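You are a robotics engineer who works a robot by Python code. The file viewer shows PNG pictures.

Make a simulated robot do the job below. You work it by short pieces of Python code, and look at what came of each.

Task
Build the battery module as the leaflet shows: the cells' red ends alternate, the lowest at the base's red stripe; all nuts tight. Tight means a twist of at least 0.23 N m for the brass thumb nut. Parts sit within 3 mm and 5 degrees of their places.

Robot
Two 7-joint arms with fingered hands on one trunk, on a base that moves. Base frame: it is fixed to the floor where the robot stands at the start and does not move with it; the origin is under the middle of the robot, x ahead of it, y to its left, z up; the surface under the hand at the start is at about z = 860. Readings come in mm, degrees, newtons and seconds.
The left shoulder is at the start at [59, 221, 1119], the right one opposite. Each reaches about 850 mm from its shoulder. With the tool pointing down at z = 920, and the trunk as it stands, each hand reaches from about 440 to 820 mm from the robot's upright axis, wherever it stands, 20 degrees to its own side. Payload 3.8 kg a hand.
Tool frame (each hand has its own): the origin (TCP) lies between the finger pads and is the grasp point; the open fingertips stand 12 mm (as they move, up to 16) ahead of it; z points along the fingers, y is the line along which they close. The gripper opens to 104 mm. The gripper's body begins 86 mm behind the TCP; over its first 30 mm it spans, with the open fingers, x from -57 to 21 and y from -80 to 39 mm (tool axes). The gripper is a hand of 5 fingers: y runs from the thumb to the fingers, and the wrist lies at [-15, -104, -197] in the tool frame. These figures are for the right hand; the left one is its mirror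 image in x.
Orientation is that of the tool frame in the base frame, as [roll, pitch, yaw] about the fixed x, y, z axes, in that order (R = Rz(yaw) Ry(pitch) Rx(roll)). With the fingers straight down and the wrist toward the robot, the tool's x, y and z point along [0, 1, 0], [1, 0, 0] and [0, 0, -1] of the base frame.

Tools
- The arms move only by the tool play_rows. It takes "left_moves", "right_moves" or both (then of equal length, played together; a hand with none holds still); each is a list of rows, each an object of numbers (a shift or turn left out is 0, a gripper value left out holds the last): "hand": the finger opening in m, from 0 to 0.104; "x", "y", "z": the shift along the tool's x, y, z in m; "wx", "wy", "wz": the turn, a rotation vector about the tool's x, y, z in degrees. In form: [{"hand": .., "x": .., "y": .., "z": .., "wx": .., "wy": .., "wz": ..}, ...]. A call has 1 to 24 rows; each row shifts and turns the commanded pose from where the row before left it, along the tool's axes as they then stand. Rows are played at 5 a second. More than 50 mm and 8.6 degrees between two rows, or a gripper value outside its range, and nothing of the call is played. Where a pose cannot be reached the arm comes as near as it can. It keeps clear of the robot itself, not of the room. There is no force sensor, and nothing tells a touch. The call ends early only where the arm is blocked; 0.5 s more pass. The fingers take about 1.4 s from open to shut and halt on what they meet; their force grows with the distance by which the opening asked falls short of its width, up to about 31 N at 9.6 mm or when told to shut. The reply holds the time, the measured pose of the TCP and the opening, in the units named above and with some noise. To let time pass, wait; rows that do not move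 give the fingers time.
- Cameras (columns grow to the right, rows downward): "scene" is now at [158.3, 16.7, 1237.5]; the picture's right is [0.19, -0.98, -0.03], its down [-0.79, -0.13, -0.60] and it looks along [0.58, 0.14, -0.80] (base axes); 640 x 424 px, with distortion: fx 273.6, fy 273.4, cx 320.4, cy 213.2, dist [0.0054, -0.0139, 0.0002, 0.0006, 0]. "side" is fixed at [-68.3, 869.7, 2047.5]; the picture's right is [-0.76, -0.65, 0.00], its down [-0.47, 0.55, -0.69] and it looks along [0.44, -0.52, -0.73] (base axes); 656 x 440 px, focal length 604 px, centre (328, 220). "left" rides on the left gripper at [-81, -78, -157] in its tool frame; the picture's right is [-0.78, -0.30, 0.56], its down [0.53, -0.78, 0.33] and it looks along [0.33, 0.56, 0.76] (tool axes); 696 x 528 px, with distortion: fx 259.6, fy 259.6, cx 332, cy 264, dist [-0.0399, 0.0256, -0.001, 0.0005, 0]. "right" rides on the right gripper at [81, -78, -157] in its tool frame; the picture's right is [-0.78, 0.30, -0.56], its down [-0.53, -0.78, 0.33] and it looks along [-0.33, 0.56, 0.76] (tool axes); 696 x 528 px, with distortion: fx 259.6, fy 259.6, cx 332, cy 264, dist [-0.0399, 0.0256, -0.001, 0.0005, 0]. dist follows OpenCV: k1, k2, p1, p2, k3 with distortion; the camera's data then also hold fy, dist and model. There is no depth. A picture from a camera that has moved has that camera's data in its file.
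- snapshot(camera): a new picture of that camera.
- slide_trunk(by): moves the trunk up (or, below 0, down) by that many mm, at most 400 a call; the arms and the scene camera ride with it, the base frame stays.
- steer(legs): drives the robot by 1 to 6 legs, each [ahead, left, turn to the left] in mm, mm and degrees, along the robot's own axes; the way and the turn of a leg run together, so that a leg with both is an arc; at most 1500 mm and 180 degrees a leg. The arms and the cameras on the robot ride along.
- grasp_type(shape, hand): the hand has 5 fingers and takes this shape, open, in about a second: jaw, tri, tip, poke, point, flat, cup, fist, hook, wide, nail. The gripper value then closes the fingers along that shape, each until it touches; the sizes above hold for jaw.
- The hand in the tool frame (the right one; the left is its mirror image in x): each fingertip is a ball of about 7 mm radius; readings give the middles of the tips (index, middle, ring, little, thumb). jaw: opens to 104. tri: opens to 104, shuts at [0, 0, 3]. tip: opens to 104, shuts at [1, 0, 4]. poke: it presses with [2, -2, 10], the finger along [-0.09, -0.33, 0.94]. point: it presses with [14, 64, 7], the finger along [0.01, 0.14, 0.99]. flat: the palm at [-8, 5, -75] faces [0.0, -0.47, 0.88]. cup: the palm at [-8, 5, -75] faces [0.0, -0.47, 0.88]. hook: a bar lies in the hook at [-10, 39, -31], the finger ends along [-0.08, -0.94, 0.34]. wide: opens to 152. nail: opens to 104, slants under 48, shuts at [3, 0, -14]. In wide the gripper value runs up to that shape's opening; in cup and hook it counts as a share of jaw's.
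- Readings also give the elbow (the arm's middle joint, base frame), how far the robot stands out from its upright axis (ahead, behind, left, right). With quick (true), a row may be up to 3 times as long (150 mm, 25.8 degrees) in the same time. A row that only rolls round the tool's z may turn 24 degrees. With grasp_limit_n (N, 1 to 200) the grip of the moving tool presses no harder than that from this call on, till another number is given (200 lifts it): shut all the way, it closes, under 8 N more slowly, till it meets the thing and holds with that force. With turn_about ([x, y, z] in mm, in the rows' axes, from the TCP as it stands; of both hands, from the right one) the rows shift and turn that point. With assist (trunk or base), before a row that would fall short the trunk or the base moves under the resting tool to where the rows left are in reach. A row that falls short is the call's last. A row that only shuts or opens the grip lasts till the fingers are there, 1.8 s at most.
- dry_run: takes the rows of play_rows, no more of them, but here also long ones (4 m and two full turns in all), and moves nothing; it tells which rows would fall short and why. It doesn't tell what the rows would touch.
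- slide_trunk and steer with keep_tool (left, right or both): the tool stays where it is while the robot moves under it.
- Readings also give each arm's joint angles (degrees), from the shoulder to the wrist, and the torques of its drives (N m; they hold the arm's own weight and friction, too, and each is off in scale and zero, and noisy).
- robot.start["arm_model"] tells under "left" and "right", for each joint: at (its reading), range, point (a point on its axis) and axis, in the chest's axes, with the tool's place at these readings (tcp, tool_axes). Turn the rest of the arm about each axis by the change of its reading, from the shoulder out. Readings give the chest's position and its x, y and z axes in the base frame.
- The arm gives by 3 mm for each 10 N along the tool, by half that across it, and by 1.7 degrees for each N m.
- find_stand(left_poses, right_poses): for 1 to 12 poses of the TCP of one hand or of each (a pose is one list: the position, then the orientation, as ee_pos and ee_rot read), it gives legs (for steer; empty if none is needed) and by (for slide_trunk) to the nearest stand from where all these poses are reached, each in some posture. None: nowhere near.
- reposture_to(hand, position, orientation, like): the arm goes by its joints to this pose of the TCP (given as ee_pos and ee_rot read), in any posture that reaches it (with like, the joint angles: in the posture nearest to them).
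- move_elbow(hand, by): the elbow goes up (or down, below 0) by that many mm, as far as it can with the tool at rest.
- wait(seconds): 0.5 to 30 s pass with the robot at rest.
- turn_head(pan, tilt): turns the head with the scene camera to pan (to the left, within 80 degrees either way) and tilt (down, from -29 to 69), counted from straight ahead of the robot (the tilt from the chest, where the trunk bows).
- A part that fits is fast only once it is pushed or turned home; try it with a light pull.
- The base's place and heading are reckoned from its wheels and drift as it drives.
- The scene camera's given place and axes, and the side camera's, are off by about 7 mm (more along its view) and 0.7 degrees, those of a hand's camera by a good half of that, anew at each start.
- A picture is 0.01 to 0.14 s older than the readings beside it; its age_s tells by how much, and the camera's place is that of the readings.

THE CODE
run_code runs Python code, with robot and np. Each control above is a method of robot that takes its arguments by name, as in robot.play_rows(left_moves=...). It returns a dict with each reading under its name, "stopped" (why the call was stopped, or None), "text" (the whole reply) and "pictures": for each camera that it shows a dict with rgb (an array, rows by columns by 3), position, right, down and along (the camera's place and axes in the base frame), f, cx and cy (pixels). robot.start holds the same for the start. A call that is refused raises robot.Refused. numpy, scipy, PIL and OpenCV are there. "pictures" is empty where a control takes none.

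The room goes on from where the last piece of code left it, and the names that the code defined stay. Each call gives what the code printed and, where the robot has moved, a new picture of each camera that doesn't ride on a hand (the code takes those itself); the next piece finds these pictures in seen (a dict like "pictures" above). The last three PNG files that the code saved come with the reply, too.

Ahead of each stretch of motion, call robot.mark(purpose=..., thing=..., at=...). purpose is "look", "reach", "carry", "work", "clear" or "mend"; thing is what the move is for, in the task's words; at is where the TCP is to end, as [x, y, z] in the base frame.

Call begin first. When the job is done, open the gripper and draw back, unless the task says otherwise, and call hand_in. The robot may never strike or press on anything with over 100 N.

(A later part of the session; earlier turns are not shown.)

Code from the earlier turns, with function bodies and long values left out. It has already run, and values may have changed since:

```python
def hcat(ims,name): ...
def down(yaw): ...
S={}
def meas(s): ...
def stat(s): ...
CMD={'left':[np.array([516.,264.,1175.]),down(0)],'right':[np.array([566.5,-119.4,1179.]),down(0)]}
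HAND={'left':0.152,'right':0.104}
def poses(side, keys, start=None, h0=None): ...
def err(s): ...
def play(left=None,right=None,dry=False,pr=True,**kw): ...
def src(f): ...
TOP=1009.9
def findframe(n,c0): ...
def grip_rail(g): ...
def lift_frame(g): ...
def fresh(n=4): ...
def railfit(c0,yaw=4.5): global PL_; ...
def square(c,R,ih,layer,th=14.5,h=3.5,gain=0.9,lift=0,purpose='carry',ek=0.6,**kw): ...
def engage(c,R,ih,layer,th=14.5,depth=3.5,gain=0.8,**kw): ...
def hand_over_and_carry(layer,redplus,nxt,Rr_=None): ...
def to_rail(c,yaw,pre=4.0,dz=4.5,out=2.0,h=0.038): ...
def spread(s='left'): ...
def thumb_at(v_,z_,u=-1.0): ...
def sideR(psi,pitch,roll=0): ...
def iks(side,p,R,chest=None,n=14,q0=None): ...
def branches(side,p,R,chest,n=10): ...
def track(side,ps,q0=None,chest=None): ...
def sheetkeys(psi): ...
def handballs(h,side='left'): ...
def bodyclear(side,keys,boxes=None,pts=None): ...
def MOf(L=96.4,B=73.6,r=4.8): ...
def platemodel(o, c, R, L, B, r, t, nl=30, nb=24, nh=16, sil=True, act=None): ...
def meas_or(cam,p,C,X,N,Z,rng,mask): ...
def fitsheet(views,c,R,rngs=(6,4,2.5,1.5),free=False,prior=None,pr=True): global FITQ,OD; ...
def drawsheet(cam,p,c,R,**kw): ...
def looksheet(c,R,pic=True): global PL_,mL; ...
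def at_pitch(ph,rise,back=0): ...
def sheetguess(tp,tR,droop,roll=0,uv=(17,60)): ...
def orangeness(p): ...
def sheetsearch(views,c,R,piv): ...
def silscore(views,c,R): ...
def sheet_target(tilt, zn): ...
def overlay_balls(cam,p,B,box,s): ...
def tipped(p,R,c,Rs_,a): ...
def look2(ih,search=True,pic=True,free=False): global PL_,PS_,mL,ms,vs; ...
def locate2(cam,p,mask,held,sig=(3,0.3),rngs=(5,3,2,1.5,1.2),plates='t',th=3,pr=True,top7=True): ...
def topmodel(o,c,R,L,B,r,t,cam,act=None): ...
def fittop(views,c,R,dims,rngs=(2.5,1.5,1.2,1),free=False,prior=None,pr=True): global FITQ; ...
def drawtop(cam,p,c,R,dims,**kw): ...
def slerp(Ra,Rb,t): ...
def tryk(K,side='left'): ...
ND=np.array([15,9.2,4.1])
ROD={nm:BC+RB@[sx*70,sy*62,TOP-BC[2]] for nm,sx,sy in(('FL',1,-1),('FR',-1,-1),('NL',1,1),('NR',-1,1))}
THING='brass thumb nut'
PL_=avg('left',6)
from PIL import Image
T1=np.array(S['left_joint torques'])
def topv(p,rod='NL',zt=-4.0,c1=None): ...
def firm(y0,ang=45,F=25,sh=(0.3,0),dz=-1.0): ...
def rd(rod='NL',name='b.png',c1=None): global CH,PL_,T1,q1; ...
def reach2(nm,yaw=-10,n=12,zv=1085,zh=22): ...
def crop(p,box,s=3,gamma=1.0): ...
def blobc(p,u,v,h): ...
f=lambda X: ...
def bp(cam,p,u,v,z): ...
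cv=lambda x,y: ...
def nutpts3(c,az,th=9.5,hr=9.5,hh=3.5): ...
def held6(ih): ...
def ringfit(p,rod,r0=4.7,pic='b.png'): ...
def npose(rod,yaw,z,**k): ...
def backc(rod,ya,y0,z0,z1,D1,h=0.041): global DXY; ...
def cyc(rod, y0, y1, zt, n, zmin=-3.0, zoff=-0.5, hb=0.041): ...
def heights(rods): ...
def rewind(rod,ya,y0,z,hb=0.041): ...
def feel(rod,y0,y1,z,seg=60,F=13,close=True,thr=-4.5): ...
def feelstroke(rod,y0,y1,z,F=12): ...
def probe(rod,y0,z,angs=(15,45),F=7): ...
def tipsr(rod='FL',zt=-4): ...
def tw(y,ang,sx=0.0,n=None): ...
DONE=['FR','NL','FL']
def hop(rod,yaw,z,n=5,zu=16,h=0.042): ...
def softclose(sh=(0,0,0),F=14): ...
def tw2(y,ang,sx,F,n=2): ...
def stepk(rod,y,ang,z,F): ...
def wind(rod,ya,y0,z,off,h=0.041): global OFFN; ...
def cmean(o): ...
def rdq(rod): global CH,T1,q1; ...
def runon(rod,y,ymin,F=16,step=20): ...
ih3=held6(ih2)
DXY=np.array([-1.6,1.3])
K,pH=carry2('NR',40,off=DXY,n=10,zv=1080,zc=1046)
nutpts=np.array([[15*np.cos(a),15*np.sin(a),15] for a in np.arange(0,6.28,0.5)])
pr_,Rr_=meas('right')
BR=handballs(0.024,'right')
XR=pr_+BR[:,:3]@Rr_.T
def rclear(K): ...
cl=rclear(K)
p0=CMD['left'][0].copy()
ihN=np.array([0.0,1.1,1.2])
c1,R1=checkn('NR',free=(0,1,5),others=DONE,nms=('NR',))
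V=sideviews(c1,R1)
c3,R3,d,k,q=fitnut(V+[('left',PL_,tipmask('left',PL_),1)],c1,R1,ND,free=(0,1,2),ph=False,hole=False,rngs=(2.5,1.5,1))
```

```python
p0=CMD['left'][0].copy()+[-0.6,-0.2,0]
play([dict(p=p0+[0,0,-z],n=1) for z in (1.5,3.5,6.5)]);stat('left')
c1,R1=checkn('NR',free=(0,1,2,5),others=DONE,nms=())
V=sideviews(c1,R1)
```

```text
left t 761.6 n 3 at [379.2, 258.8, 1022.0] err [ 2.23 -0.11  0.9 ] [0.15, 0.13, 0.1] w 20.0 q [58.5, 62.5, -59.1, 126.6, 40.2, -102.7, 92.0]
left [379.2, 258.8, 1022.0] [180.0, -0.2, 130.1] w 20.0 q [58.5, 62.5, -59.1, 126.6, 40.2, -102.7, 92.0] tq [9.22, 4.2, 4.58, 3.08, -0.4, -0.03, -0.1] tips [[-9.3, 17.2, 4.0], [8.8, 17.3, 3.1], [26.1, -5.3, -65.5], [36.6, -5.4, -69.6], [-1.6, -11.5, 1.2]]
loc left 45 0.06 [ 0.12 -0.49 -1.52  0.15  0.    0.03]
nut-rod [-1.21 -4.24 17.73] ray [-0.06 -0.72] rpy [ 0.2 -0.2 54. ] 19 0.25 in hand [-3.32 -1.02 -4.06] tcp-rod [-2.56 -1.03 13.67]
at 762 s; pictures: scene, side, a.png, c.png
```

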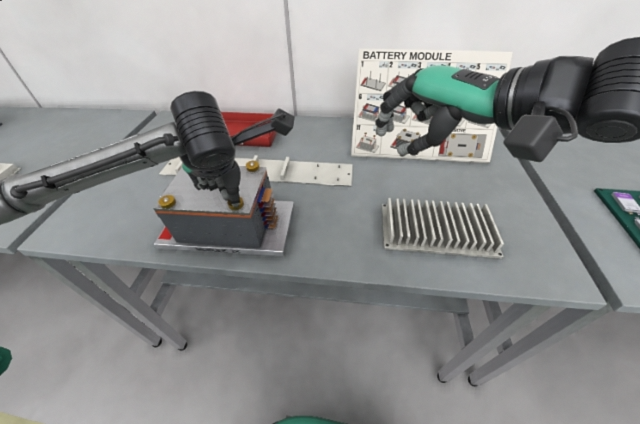

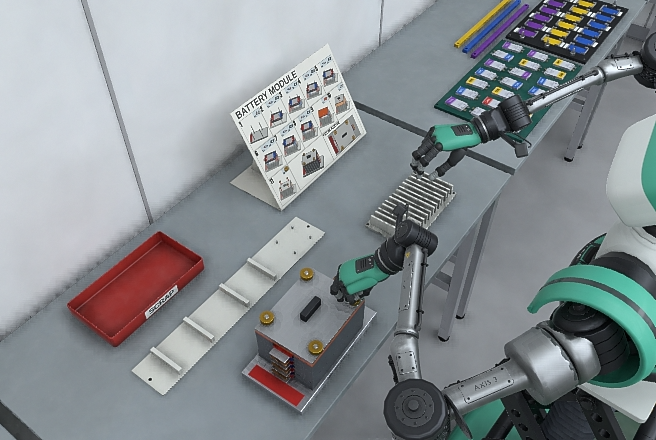

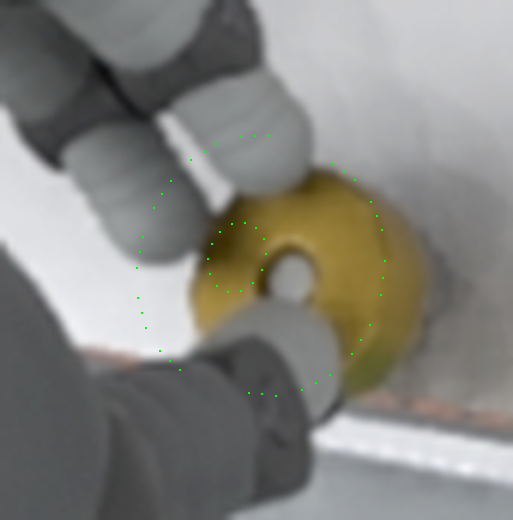

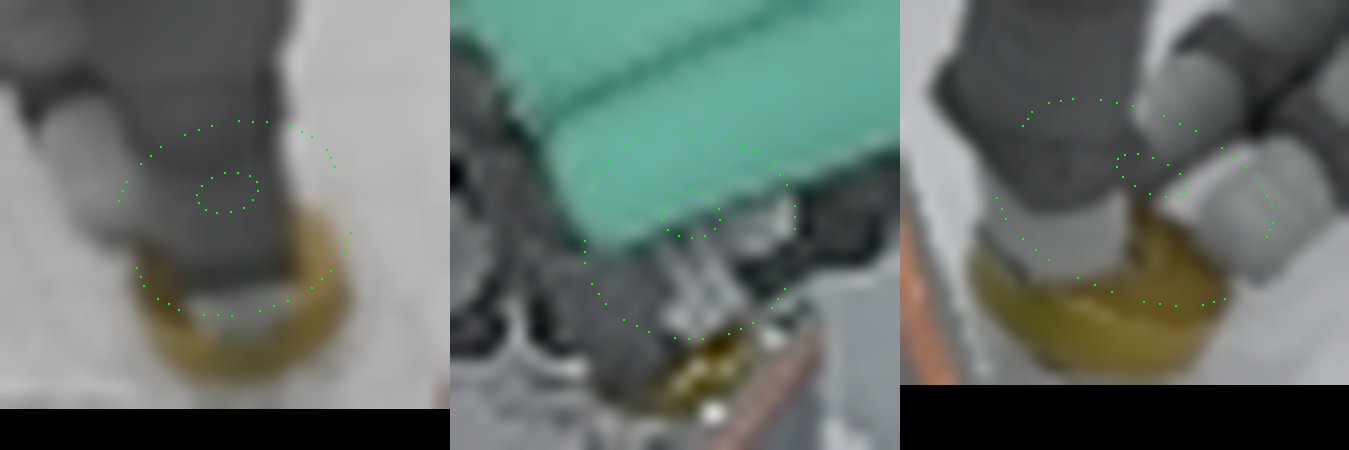

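```python
robot.mark(purpose='work',thing=THING,at=[383,259,1007])
p0=CMD['left'][0].copy();OFFN=np.array([-0.8,1.2,0]);DXY=(p0+down(40)@ihN-ROD['NR'])[:2];print(DXY)
k1=npose('NR',40,TOP+6,h=0.042);k2=npose('NR',40,TOP+2.2,h=0.037)
play([dict(p=p0+[0,0,1],h=0.040,n=1),dict(p=p0+[0,0,1.1],h=0.043,n=1),k1,k2],grasp_limit_n=8);stat('left')
o,ih,im=looknut('NR',zt=1.5,name='b.png');print('depth',tipdepth(PL_,'NR',1.5)[0])
```

```text
[-4.83  0.55]
left t 763.3 n 4 at [378.6, 259.3, 1009.8] err [ 2.22 -0.16 -2.3 ] [0.1, 0.35, 0.0] w 36.8 q [57.3, 62.5, -59.9, 126.4, 39.1, -101.6, 92.5]
left [378.6, 259.3, 1009.8] [-179.8, -0.3, 130.0] w 36.8 q [57.3, 62.5, -59.9, 126.4, 39.1, -101.6, 92.5] tq [10.99, 3.96, 6.05, 3.48, -0.98, -0.08, -0.05] tips [[-8.6, 26.0, 4.2], [9.0, 24.1, 2.8], [24.6, -6.8, -56.0], [36.0, -8.6, -61.3], [-0.7, -23.1, 1.8]]
phase [(18.7, 0.15, 14.9), (19.7, 0.08, 13.2)] area 36.2 in hand (camera) [-1.6  0.3 -1.4] (arm) [-2.8  2.9 -1.6] err [-1.6  1.6  2.3]
depth 1.12
at 763 s; pictures: scene, side, b.png
```

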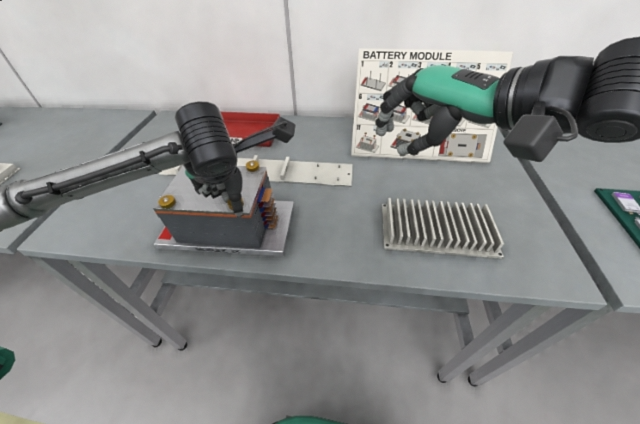

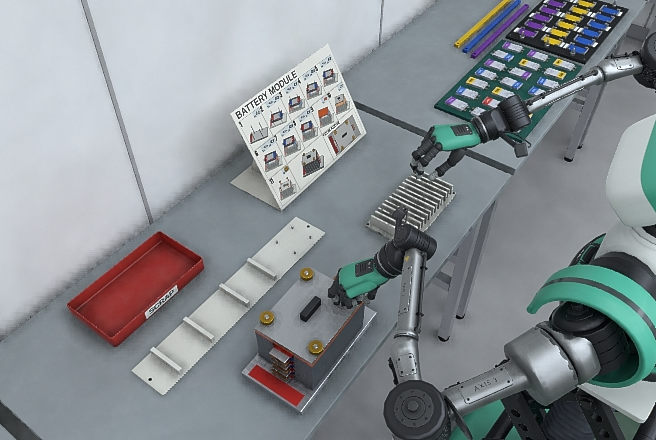

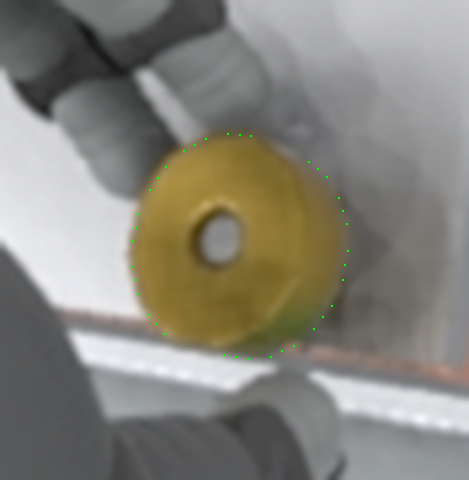

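```python
z=TOP+3.6
K=[npose('NR',40,z+0.1,h=0.029),npose('NR',40,z,h=0.022)]+turnk('NR',40,-140,z-0.3,z-1.0)
play(K,grasp_limit_n=9);stat('left');im=tipsr('NR',0.9);im.save('a.png')
```

```text
left t 766.4 n 10 at [382.4, 259.4, 1011.4] err [ 3.15 -0.38 -1.1 ] [-0.49, 0.11, 0.1] w 24.0 q [70.9, 49.2, -63.6, 77.0, 109.7, -109.9, -107.9]
left [382.4, 259.4, 1011.4] [179.6, -0.3, -49.9] w 24.0 q [70.9, 49.2, -63.6, 77.0, 109.7, -109.9, -107.9] tq [13.91, 3.53, 4.55, 3.47, 0.52, -1.42, 0.13] tips [[-7.4, 18.7, 3.8], [9.0, 18.1, 3.3], [25.5, -5.5, -65.0], [36.5, -6.0, -70.1], [0.4, -19.0, 3.1]]
t 766.4 w 24.0 r [21.5 21.  17.8] tips [ -7.4  18.7   3.8   9.   18.1   3.3   0.4 -19.    3.1] nut [ 0.6 -1.2  1. ] phase [(26.6, 0.16, 14.6), (25.1, 0.12, 14.0)] z 1011.4
at 766 s; pictures: scene, side, a.png
```

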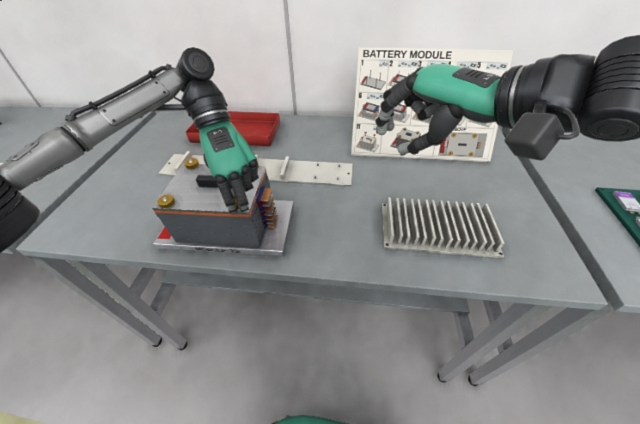

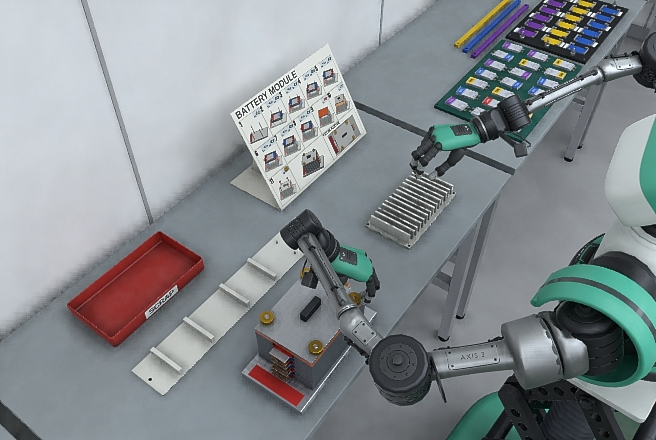

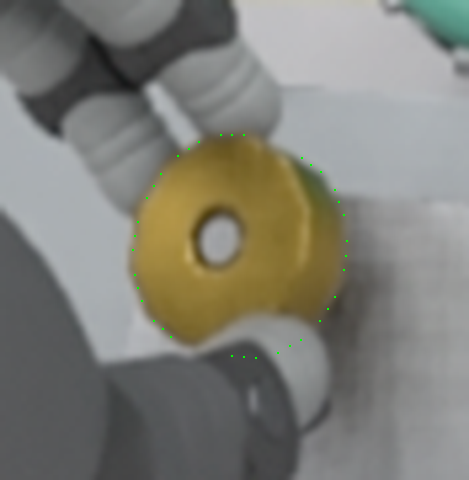

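```python
def cyc2(rod,y0,y1,zt,n,zoff=1.9,zmin=-1.8,ye=None):
    # starts and ends at y1 with the fingers shut
    for k in range(n):
        z=TOP+max(zt+zoff,zmin);zt-=1.25*(abs(y1-y0)-7)/360;z1=TOP+max(zt+zoff,zmin);m=int(np.ceil(abs(y0-y1)/23.5))
        K=[npose(rod,y1,z+0.1,h=0.040)]+[npose(rod,y1+(y0-y1)*i/m,z) for i in range(1,m+1)];K[-1]['h']=0.035
        K+=[npose(rod,y0,z+0.1,h=0.029),npose(rod,y0,z,h=0.022)]+turnk(rod,y0,y1 if ye is None or k<n-1 else ye,z,z1)
        play(K,pr=False)
    return zt
OFFN=np.array([-0.8,1.7,0])
zt=cyc2('NR',40,-140,0.9,4);im=tipsr('NR',zt);im.save('a.png');print(zt,axisc(PL_,'NR',zt)[1],err('left')[0])
```

```text
t 791.7 w 24.5 r [21.2 21.3 16.9] tips [ -7.5  18.8   2.8   8.3  17.7   3.1   1.3 -18.1   2.2] nut [-1.2 -1.4 -0.3] phase [(25.3, 0.11, 14.8), (21.7, 0.18, 13.7)] z 1009.5
-1.5027777777777778 52.583333333333336 [ 4.77 -0.4  -0.8 ]
at 792 s; pictures: scene, side, a.png
```

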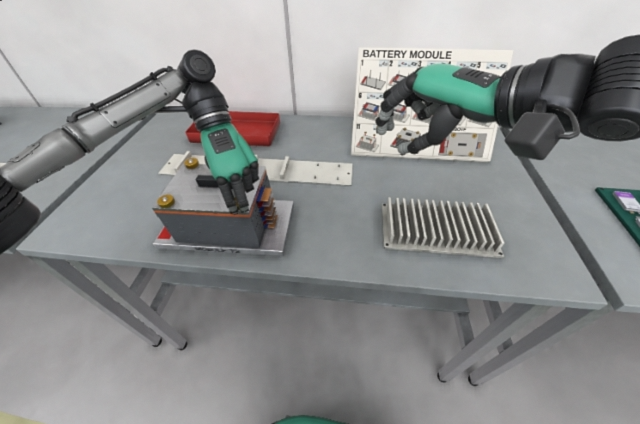

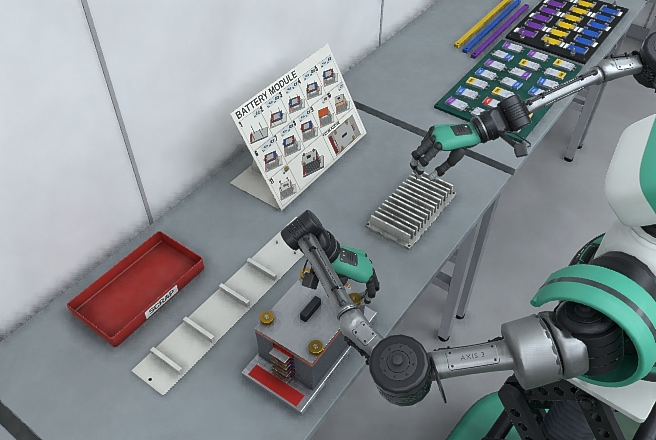

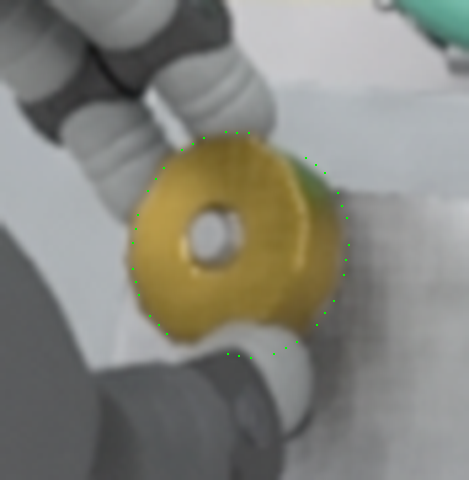

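```python
zt=cyc2('NR',40,-140,zt,3);im=tipsr('NR',zt);im.save('a.png');print(zt,axisc(PL_,'NR',zt)[1],err('left')[0])
```

```text
t 811.2 w 22.1 r [22.2 21.1 17.9] tips [ -8.5  15.7   4.    9.   19.3   4.2  -0.6 -18.4   2.1] nut [ 5.5 -1.5 -0.4] phase [(22.7, 0.13, 15.2), (25.3, 0.12, 13.3)] z 1005.7
-3.3048611111111112 69.77777777777777 [-1.03  2.9  -2.8 ]
at 811 s; pictures: scene, side, a.png
```

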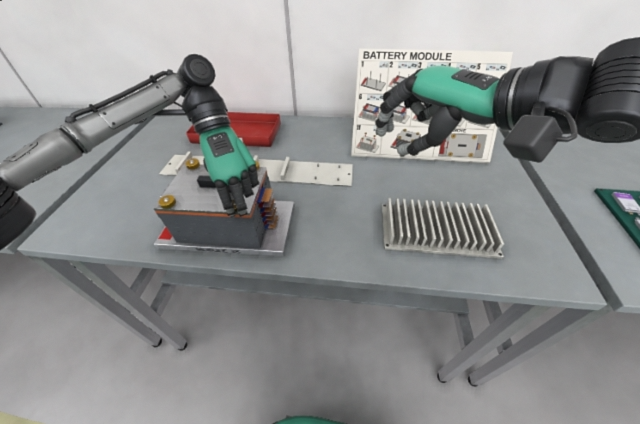

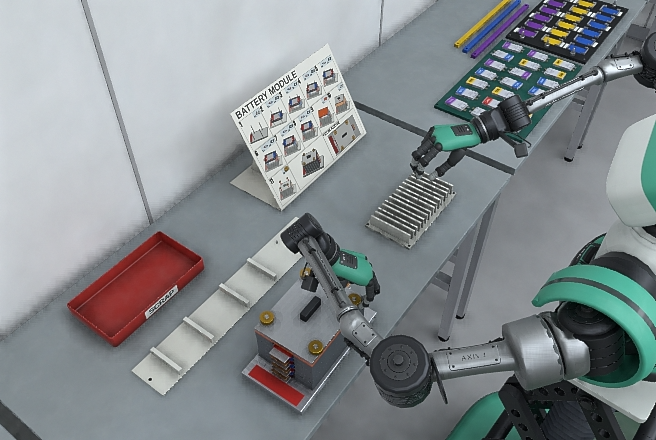

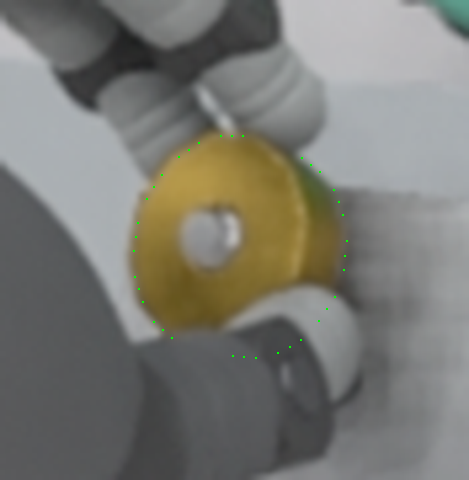

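```python
stat('left');print(S['t'],S['robot x, y, heading'],S['chest position'],CMD['left'][0],HAND,OFFN,DXY,zt)
im=tipsr('NR',-3.3);im.save('a.png')
```

```text
left [378.6, 263.0, 1005.7] [179.7, -0.1, -50.3] w 22.1 q [71.7, 49.9, -66.3, 77.1, 110.3, -108.7, -109.1] tq [15.13, 2.36, 5.53, 3.08, 0.29, -0.29, -0.05] tips [[-8.5, 15.7, 4.0], [9.0, 19.3, 4.2], [24.2, -7.5, -58.3], [35.4, -8.2, -64.1], [-0.6, -18.4, 2.1]]
811.2 [-66.4, 1.9, -0.2] [-81.6, -0.7, 1254.4] [ 379.63  260.1  1008.5 ] {'left': 0.022, 'right': 0.024} [-0.8  1.7  0. ] [-4.83  0.55] -3.3048611111111112
t 811.2 w 22.1 r [22.2 21.1 17.9] tips [ -8.5  15.7   4.    9.   19.3   4.2  -0.6 -18.4   2.1] nut [ 5.5 -1.5 -0.4] phase [(22.6, 0.12, 15.2), (24.7, 0.13, 13.3)] z 1005.7
at 811 s; pictures: a.png
```

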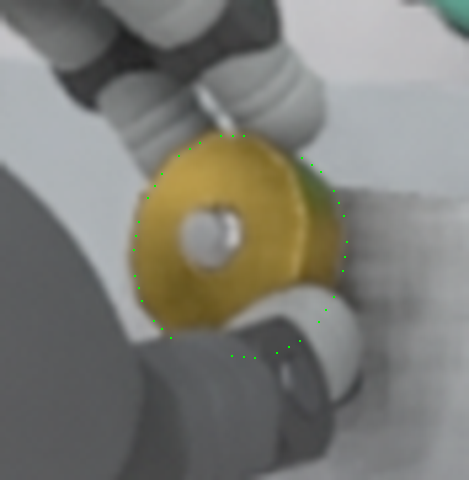

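```python
robot.mark(purpose='work',thing=THING,at=[383,259,1007])
z=TOP-1.3
K=[npose('NR',-140,CMD['left'][0][2]+0.1,h=0.041)]+backc('NR',-140,40,CMD['left'][0][2],z,(-3.8,-1.8));K[-1]['h']=0.037;print(maxstep(K))
play(K,pr=False);y=40;stat('left');im=tipsr('NR',-3.3);im.save('a.png');print(axisc(PL_,'NR',-3.3)[1],S['robot x, y, heading'])
```

```text
(np.float64(1.0), np.float64(22.5))
left [378.1, 259.8, 1006.7] [-179.9, 0.4, 130.2] w 37.5 q [63.0, 64.6, -66.7, 126.9, 41.0, -98.8, 95.4] tq [11.31, 3.78, 5.95, 2.92, -1.05, -0.14, -0.05] tips [[-8.8, 26.4, 3.5], [7.3, 25.1, 4.1], [25.7, -6.7, -54.7], [35.9, -8.8, -61.9], [0.1, -24.8, 3.3]]
t 814.1 w 37.5 r [27.6 27.5 24.5] tips [ -8.8  26.4   3.5   7.3  25.1   4.1   0.1 -24.8   3.3] nut [-2.8 -0.5 -1.5] phase [(15.3, 0.12, 15.2), (14.3, 0.11, 12.9)] z 1006.7
63.611111111111114 [-66.2, 1.9, -0.2]
at 814 s; pictures: scene, side, a.png
```

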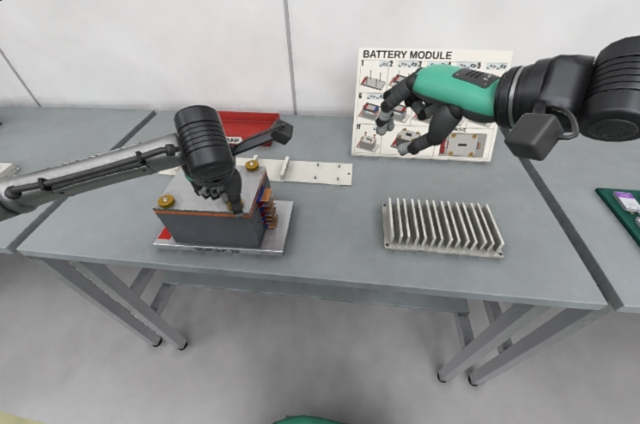

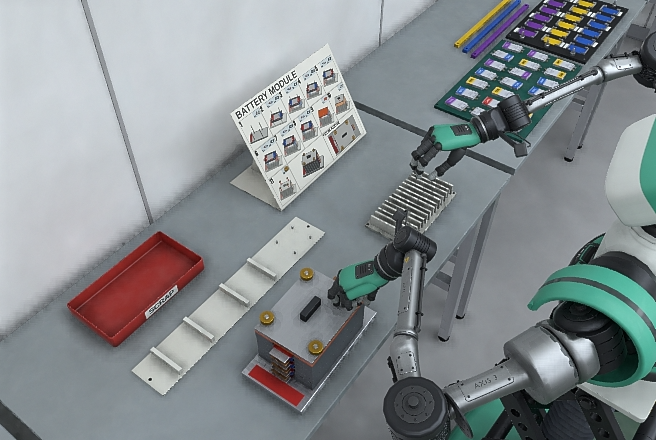

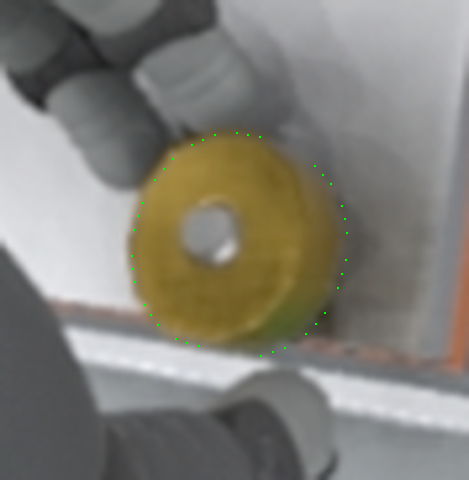

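```python
DXY=DXY+[0.9,-1.6];z=TOP-0.9
def runstroke(rod,y0,y1,z,seg=90,F=9):
    K=[npose(rod,y0,z+0.15,h=0.033),npose(rod,y0,z+0.1,h=0.028),npose(rod,y0,z,h=0.022)];y=y0;ims=[]
    while y>y1+1:
        yb=max(y1,y-seg);play(K+turnk(rod,y,yb,z,z),grasp_limit_n=F,pr=False);K=[];y=yb
        ph,ih,t,o,im=rdq(rod);ims.append(im)
        print('yaw',y,'phase',round(ph,1),o,'nut',ih.round(1),'tips x',t[:,0],'r',np.linalg.norm(t[:,:2]-ih[:2],axis=1).round(1),'area',round(axisc(PL_,rod,-4)[1],1),'err',(err('left')[0]@CMD['left'][1]).round(1))
        if t[2,0]<-4 or abs(ih[0])>5: break
    hcat(ims[-4:],'a.png');return y
y=runstroke('NR',40,-140,z)
```

```text
yaw -50 phase 11.1 [(8.9, 0.1, 15.7), (12.6, 0.14, 13.2)] nut [-0.  -0.2  0.3] tips x [-8.7  9.1 -1.3] r [22.8 21.6 18.1] area 74.4 err [ 4.  -1.6  1.9]
yaw -140 phase 21.6 [(19.9, 0.04, 15.2), (25.4, 0.39, 13.3)] nut [ 1.2 -1.4 -0.8] tips x [-8.7  9.3 -0.7] r [21.  19.  14.6] area 69.1 err [-3.2 -3.4  3.9]
at 818 s; pictures: scene, side, a.png
```

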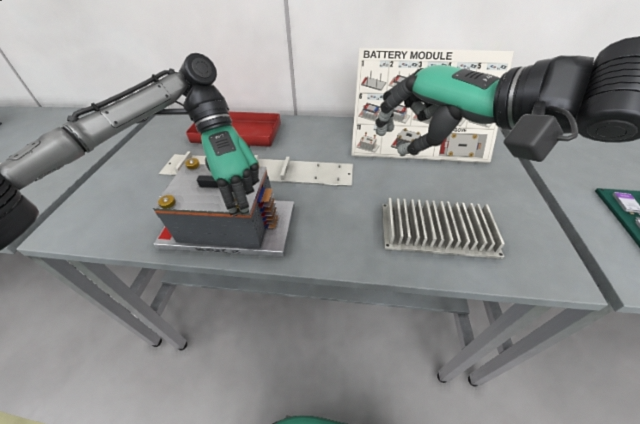

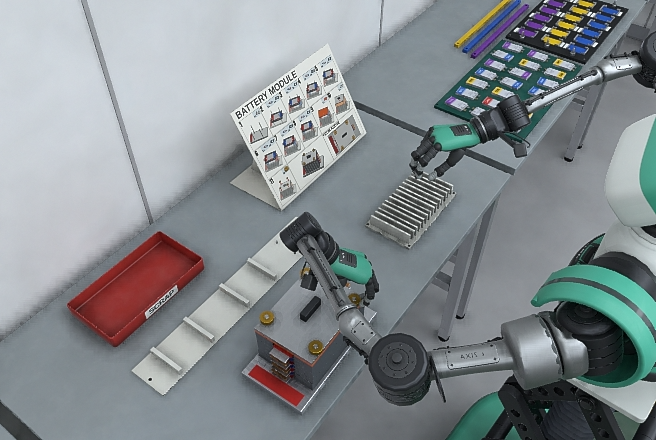

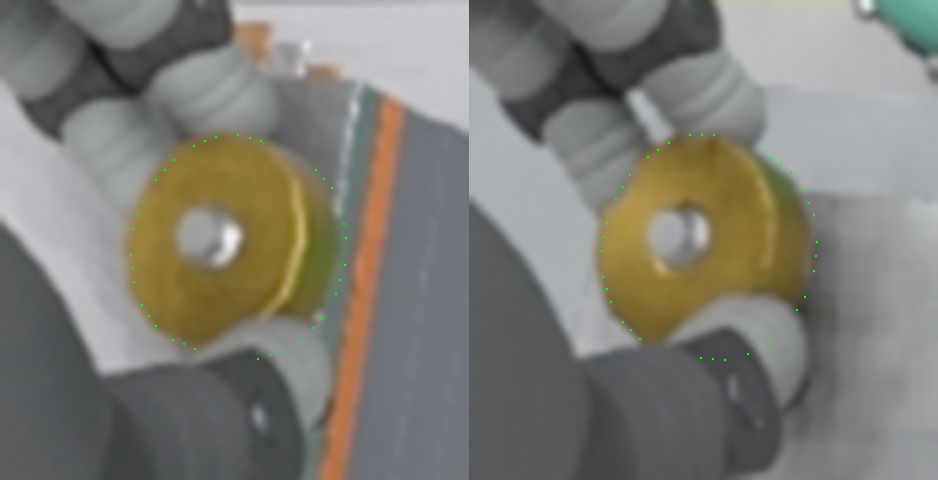

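```python
z=CMD['left'][0][2]
K=[npose('NR',-140,z+0.1,h=0.041),npose('NR',-140,z+0.15)]+backc('NR',-140,30,z,TOP-0.6,DXY);K[-1]['h']=0.037;print(maxstep(K))
play(K,pr=False);y=30;stat('left');im=tipsr('NR',-4);im.save('a.png');print(axisc(PL_,'NR',-4)[1],S['robot x, y, heading'])
```

```text
(np.float64(0.7), np.float64(21.3))
left [379.4, 256.6, 1006.3] [-179.8, 0.3, 120.2] w 35.9 q [64.0, 68.4, -67.7, 128.5, 42.3, -90.9, 87.2] tq [10.8, 3.85, 6.04, 3.01, -0.97, -0.04, -0.11] tips [[-8.3, 24.7, 3.9], [9.0, 25.5, 4.5], [24.2, -7.1, -56.0], [36.4, -7.7, -63.4], [-0.4, -21.9, 1.8]]
t 821.4 w 35.9 r [25.3 25.9 22.9] tips [ -8.3  24.7   3.9   9.   25.5   4.5  -0.4 -21.9   1.8] nut [ 0.6  1.  -0.8] phase [(26.8, 0.15, 15.4), (22.2, 0.42, 13.1)] z 1006.3
70.13888888888889 [-66.3, 1.9, -0.2]
at 821 s; pictures: scene, side, a.png
```

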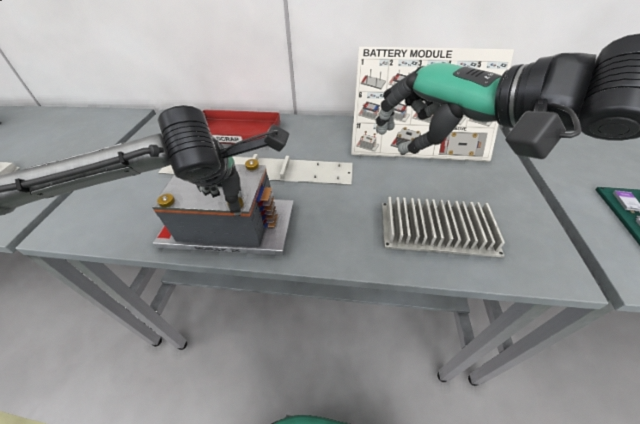

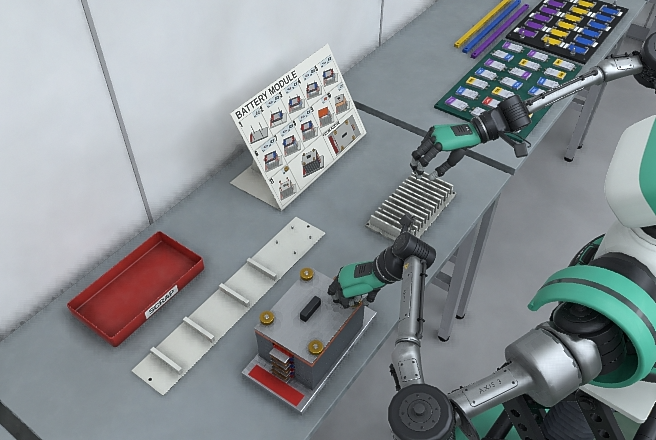

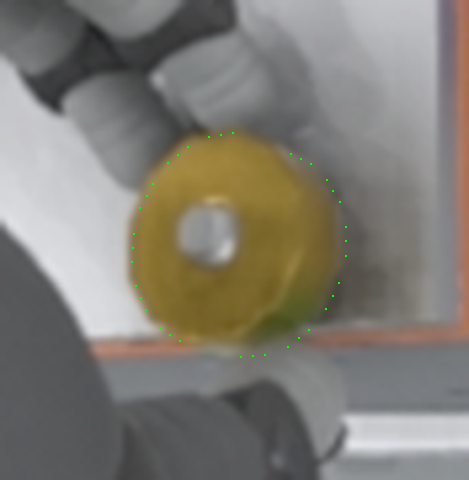

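```python
softclose((1.0,0.7,-0.8),F=15)
y=runon('NR',30,-131,F=15)
```

```text
start 23.7 [(22.7, 0.16, 15.3), (24.5, 0.25, 13.3)] nut [-1.8  0.5  1.1] r [21.5 18.6 16.3]
yaw 10 turned -4.9 [(16.9, 0.12, 14.9), (20.0, 0.22, 13.5)] nut [-3.5  0.7  1.5] tips x [-8.6  9.6 -5. ] r [20.9 19.5 16.4] err [6.4 2.2 3. ]
at 825 s; pictures: scene, side, a.png
```

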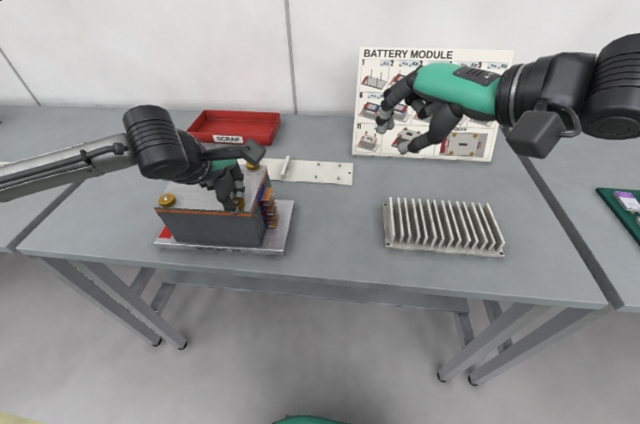

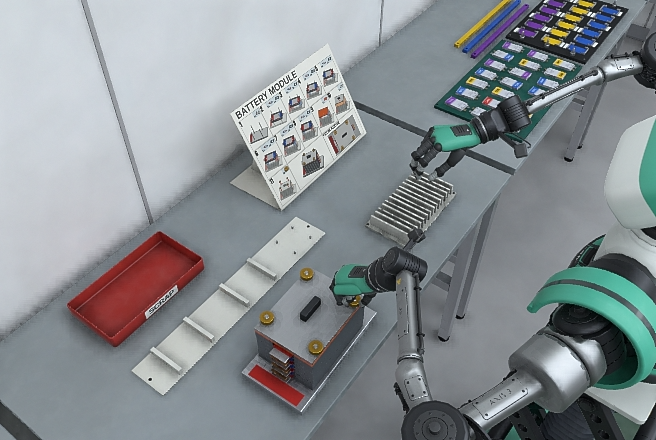

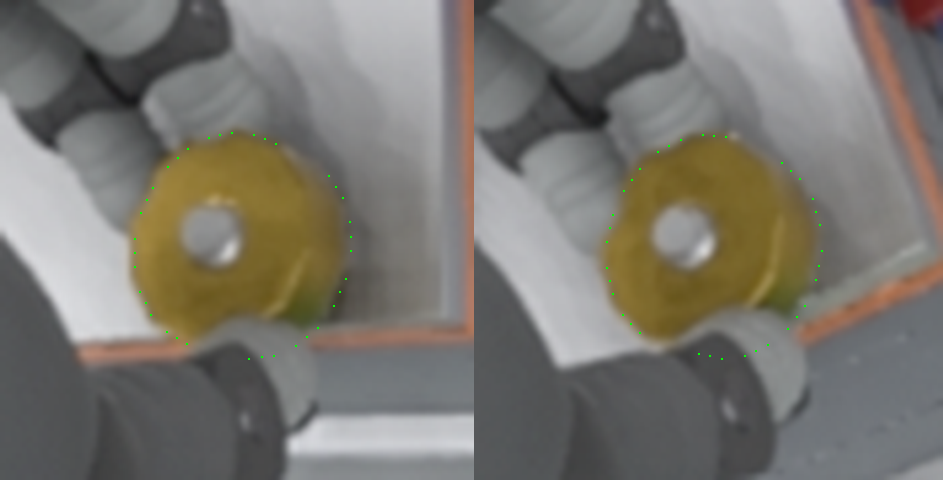

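```python
y=tw2(y,16,-3.0,27);ph,ih,t,o,im=rdq('NR');print(ph,o,ih.round(1),t.ravel(),(err('left')[0]@CMD['left'][1]).round(1),T1,S['left_gripper_width']);im.save('a.png')
```

```text
11.659124864563658 [(9.0, 0.12, 15.6), (13.2, 0.24, 13.4)] [-1.3  1.7  1.4] [-11.3  20.4   3.8  11.5  15.2   3.2  -3.9 -15.3   2.2] [ 7.  -0.5  3.9] [ 9.11 -0.09  6.73  5.96  0.3   2.04  0.1 ] 19.2
at 825 s; pictures: scene, side, a.png
```

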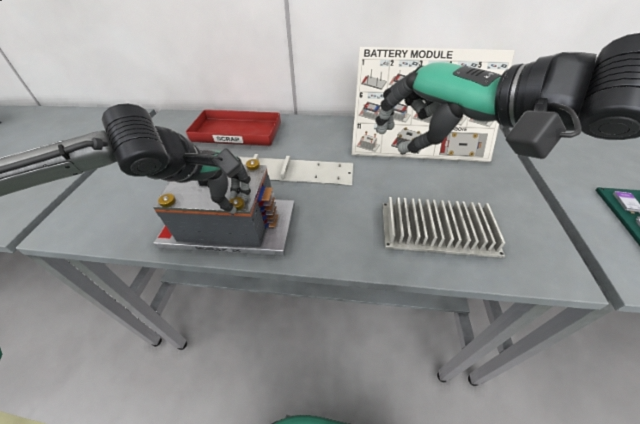

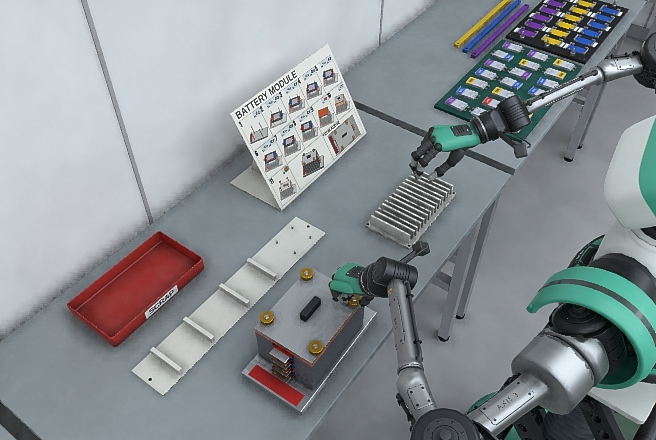

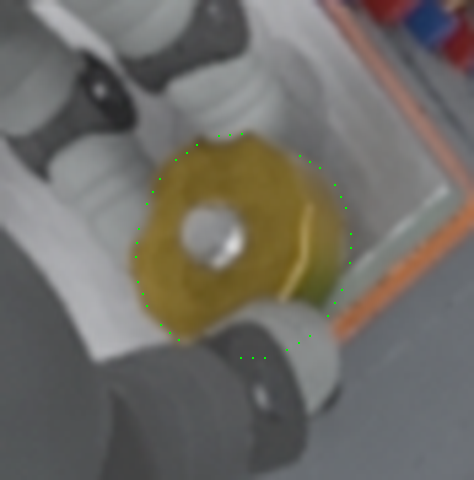

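```python
y=tw2(y,16,-0.5,27);ph,ih,t,o,im=rdq('NR');print(y,ph,o,ih.round(1),t.ravel(),(err('left')[0]@CMD['left'][1]).round(1),T1,S['left_gripper_width']);im.save('a.png')
```

```text
-22 28.222470517786633 [(24.9, 0.12, 15.6), (1.0, 0.14, 13.4)] [-1.9  1.4  1. ] [-11.3  20.4   3.8  10.   15.4   2.4  -3.9 -15.3   2.2] [10.5 -2.   2.4] [7.68 0.34 5.72 7.55 1.28 1.97 0.06] 18.7
at 826 s; pictures: scene, side, a.png
```

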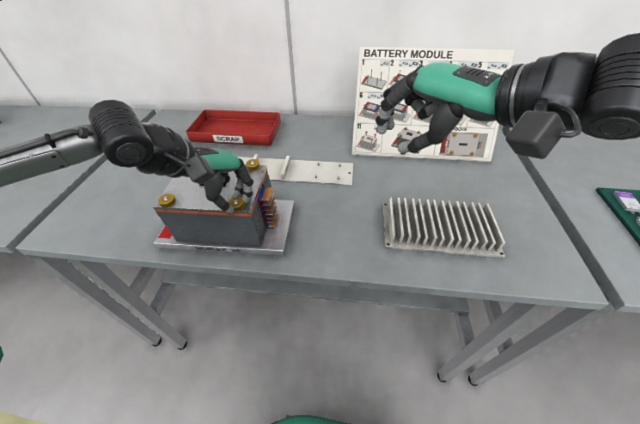

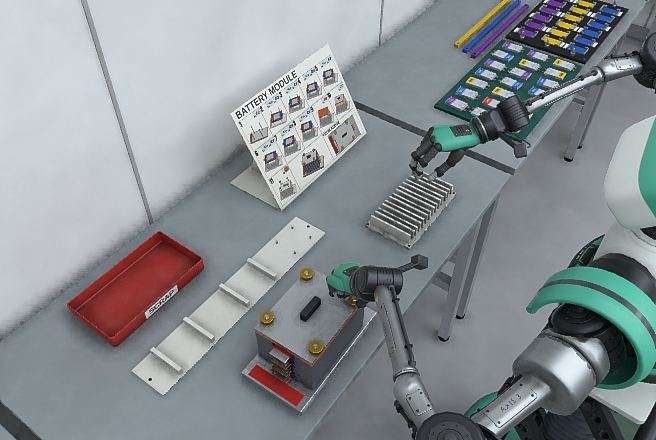

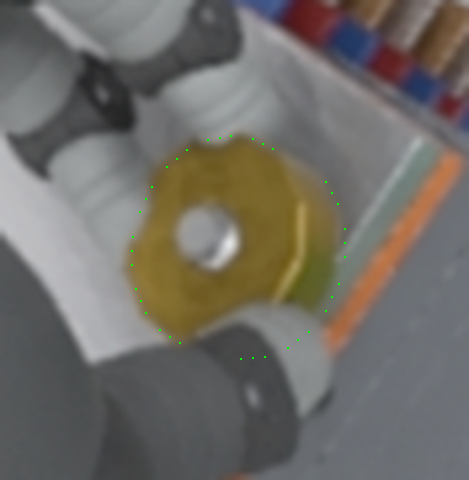

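```python
y=tw2(y,20,1.5,27,n=3);ph,ih,t,o,im=rdq('NR');print(y,ph,o,ih.round(1),t.ravel(),(err('left')[0]@CMD['left'][1]).round(1),T1,S['left_gripper_width']);im.save('a.png')
```

```text
-42 11.615499689193244 [(8.6, 0.16, 15.4), (14.1, 0.19, 13.3)] [-2.   0.4  0.2] [ -9.   20.1   3.7  11.   15.1   3.   -3.3 -16.2   2.5] [ 7.9 -3.8  3.5] [ 8.55  0.27  6.25  7.45  1.74  1.2  -0.04] 19.9
at 827 s; pictures: scene, side, a.png
```

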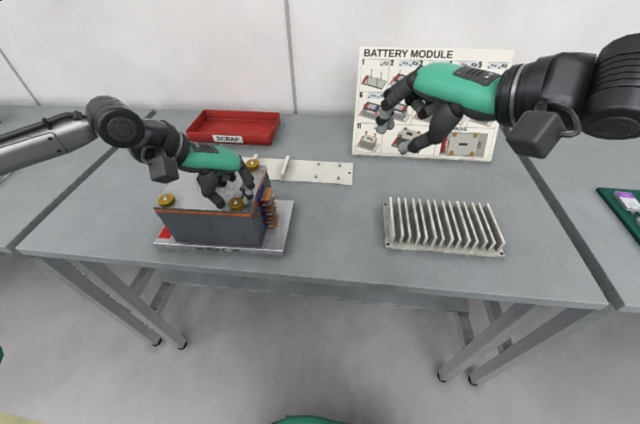

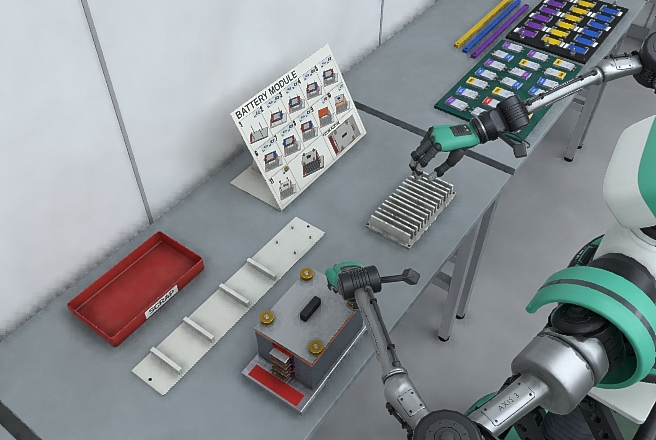

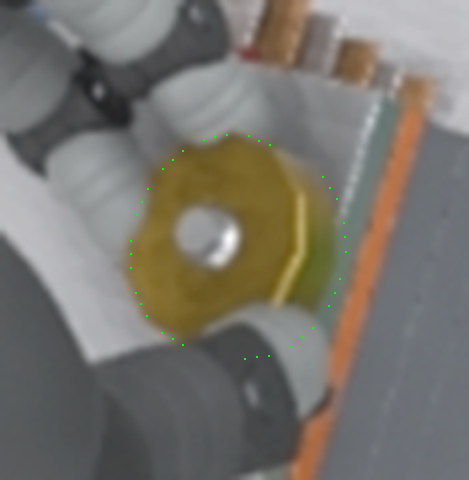

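```python
def runon2(rod,y,ymin,F=18,step=20,sx=(1.3,1.3,0,0,0,0,0,0)):
    ph,ih,t,o,im=rdq(rod);ims=[im];k=0
    while y-step>=ymin:
        p=CMD['left'][0]+down(y-step)@[sx[k],0,0];k+=1
        play([dict(p=p,R=down(y-step),n=1)],grasp_limit_n=F,pr=False);y-=step
        p2,ih,t,o,im=rdq(rod);d=(p2-ph-5)%30-25;ph=p2;ims.append(im)
        print('yaw',y,'turned',round(d,1),o,'nut',ih.round(1),'tips x',t[:,0],'r',np.linalg.norm(t[:,:2]-ih[:2],axis=1).round(1),'err',(err('left')[0]@CMD['left'][1]).round(1),T1[3:])
        if d>-9 or abs(ih[0])>4.5: break
    hcat(ims[-3:],'a.png');return y
y=runon2('NR',y,-125,F=20,sx=(0.8,0,0,0,0))
```

```text
yaw -62 turned -6.7 [(2.5, 0.2, 15.1), (9.4, 0.11, 13.2)] nut [-1.6 -9.   1.9] tips x [-8.   8.2 11.7] r [21.  21.5 20.6] err [5.5 3.  2. ] [ 5.92  1.7  -3.11  0.35]
at 828 s; pictures: scene, side, a.png
```

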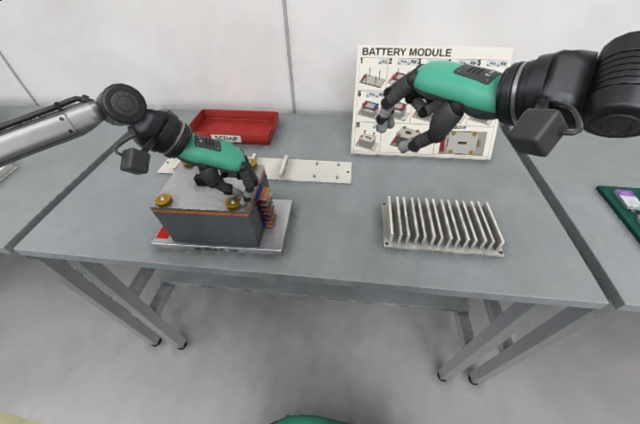

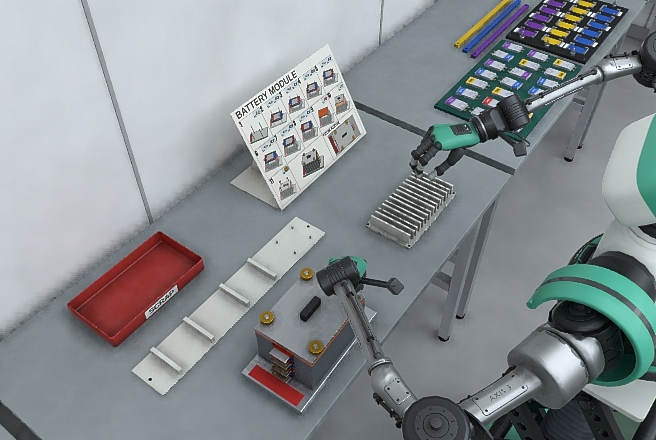

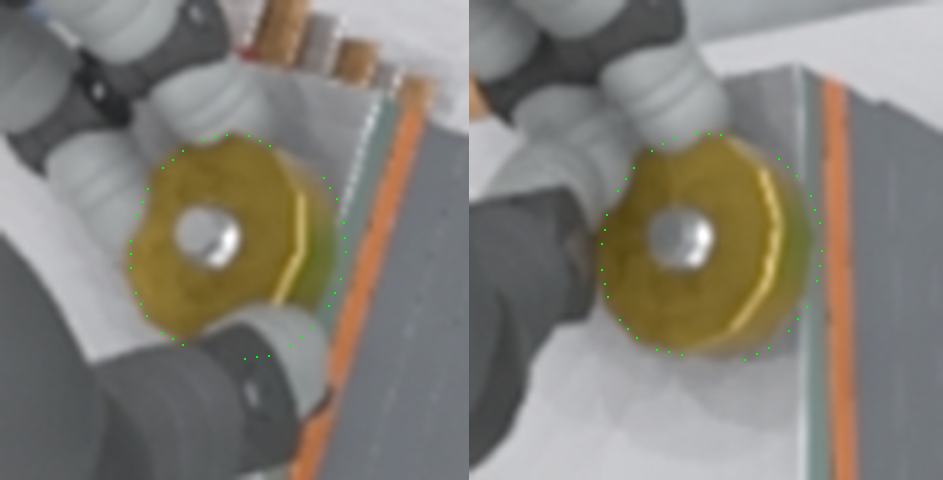

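```python
robot.mark(purpose='mend',thing=THING,at=[383,259,1024])
stat('left');p0,R0_=CMD['left']
play([dict(p=p0+R0_@[2,5,-4],n=1),dict(p=p0+R0_@[3,6,-12],n=1),dict(p=p0+R0_@[2,3,-17],n=1)],grasp_limit_n=6,pr=False);stat('left')
im=tipsr('NR');im.save('a.png');print(S['robot x, y, heading'])
```

```text
left [385.5, 254.8, 1008.1] [179.5, -0.2, 28.1] w 11.5 q [65.4, 76.6, -66.3, 108.3, 105.0, -57.5, -38.0] tq [7.39, 6.43, 4.11, 5.92, 1.7, -3.11, 0.35] tips [[-8.0, 11.0, 3.0], [8.2, 10.1, 1.9], [26.5, -4.7, -65.3], [36.9, -5.9, -69.8], [11.7, 6.7, -6.4]]
left [382.4, 256.7, 1024.5] [-179.9, 0.3, 27.8] w 5.5 q [66.8, 76.5, -65.1, 108.4, 105.5, -60.4, -36.7] tq [11.14, 5.05, 7.3, 2.52, 0.24, 0.42, -0.04] tips [[-7.9, 7.5, 3.0], [8.5, 8.2, 3.3], [25.7, -5.1, -64.6], [36.9, -5.9, -69.8], [1.5, -1.1, 0.2]]
Traceback (most recent call last):
  File "code387", line 4, in <module>
    im=tipsr('NR');im.save('a.png');print(S['robot x, y, heading'])
  File "code348", line 2, in tipsr
    o,ih,im=quiet(looknut,rod,zt,4,None);t=np.array(S['left_fingertips'])[[0,1,4]]
            ~~~~~^^^^^^^^^^^^^^^^^^^^^^^
  File "code47", line 4, in quiet
    with contextlib.redirect_stdout(io.StringIO()): return f(*a,**k)
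                                                           ~^^^^^^^^
TypeError: 'NoneType' object is not subscriptable
at 829 s; pictures: scene, side
```

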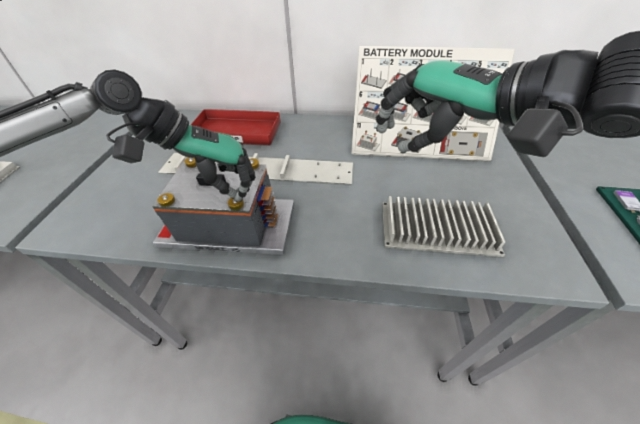

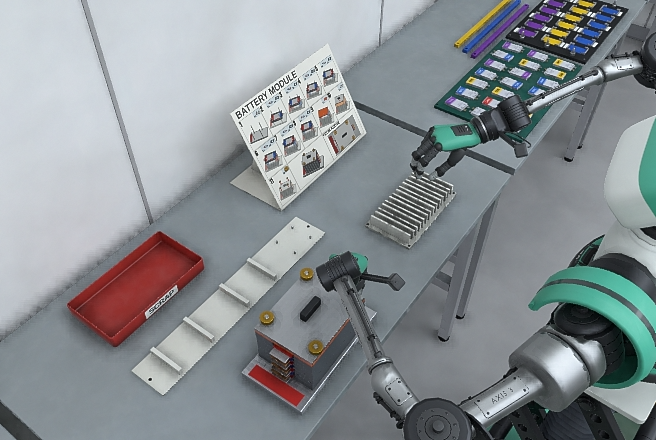

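```python
robot.mark(purpose='work',thing=THING,at=[383,259,1008])
p0=CMD['left'][0].copy();k=npose('NR',25,p0[2]-3);print(p0,k['p'],S['robot x, y, heading'])
n=5
K=[dict(p=p0+(k['p']-p0)*i/n,R=down(-62+87*i/n),h=0.043,n=1) for i in range(1,n+1)]
while maxstep(K)[0]>1.5 and maxstep(K)[1]>8.5:
    n+=1;K=[dict(p=p0+(k['p']-p0)*i/n,R=down(-62+87*i/n),h=0.043,n=1) for i in range(1,n+1)]
play(K,pr=False);y=25;stat('left');im=tipsr('NR');im.save('a.png');print(n,axisc(PL_,'NR',-4)[1])
V=heights(['NR','FR','NL','FL'])
```

```text
[ 382.46  253.15 1027.1 ] [ 377.87  255.68 1024.1 ] [-66.5, 2.0, -0.1]
left [377.7, 258.6, 1021.7] [-179.6, 0.0, 115.1] w 41.8 q [65.7, 70.4, -67.3, 129.3, 45.1, -88.0, 81.6] tq [10.89, 3.4, 6.56, 2.49, -0.88, -0.02, -0.1] tips [[-8.3, 27.3, 3.7], [9.6, 28.1, 4.2], [25.0, -6.8, -54.3], [36.2, -8.4, -62.8], [-0.2, -29.9, 3.0]]
t 831.0 w 41.8 r [27.3 28.8 31. ] tips [ -8.3  27.3   3.7   9.6  28.1   4.2  -0.2 -29.9   3. ] nut [-0.6  1.1 14.7] phase [(5.8, 0.11, 15.2), (5.7, 0.17, 13.1)] z 1021.7
5 67.80555555555556
NR [ 0.    0.   -4.03] 88 0.21
FR [ 0.    0.   -3.92] 107 0.22
NL [ 0.    0.   -3.84] 97 0.21
FL [ 0.    0.   -4.14] 76 0.3
at 831 s; pictures: scene, side, a.png
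```

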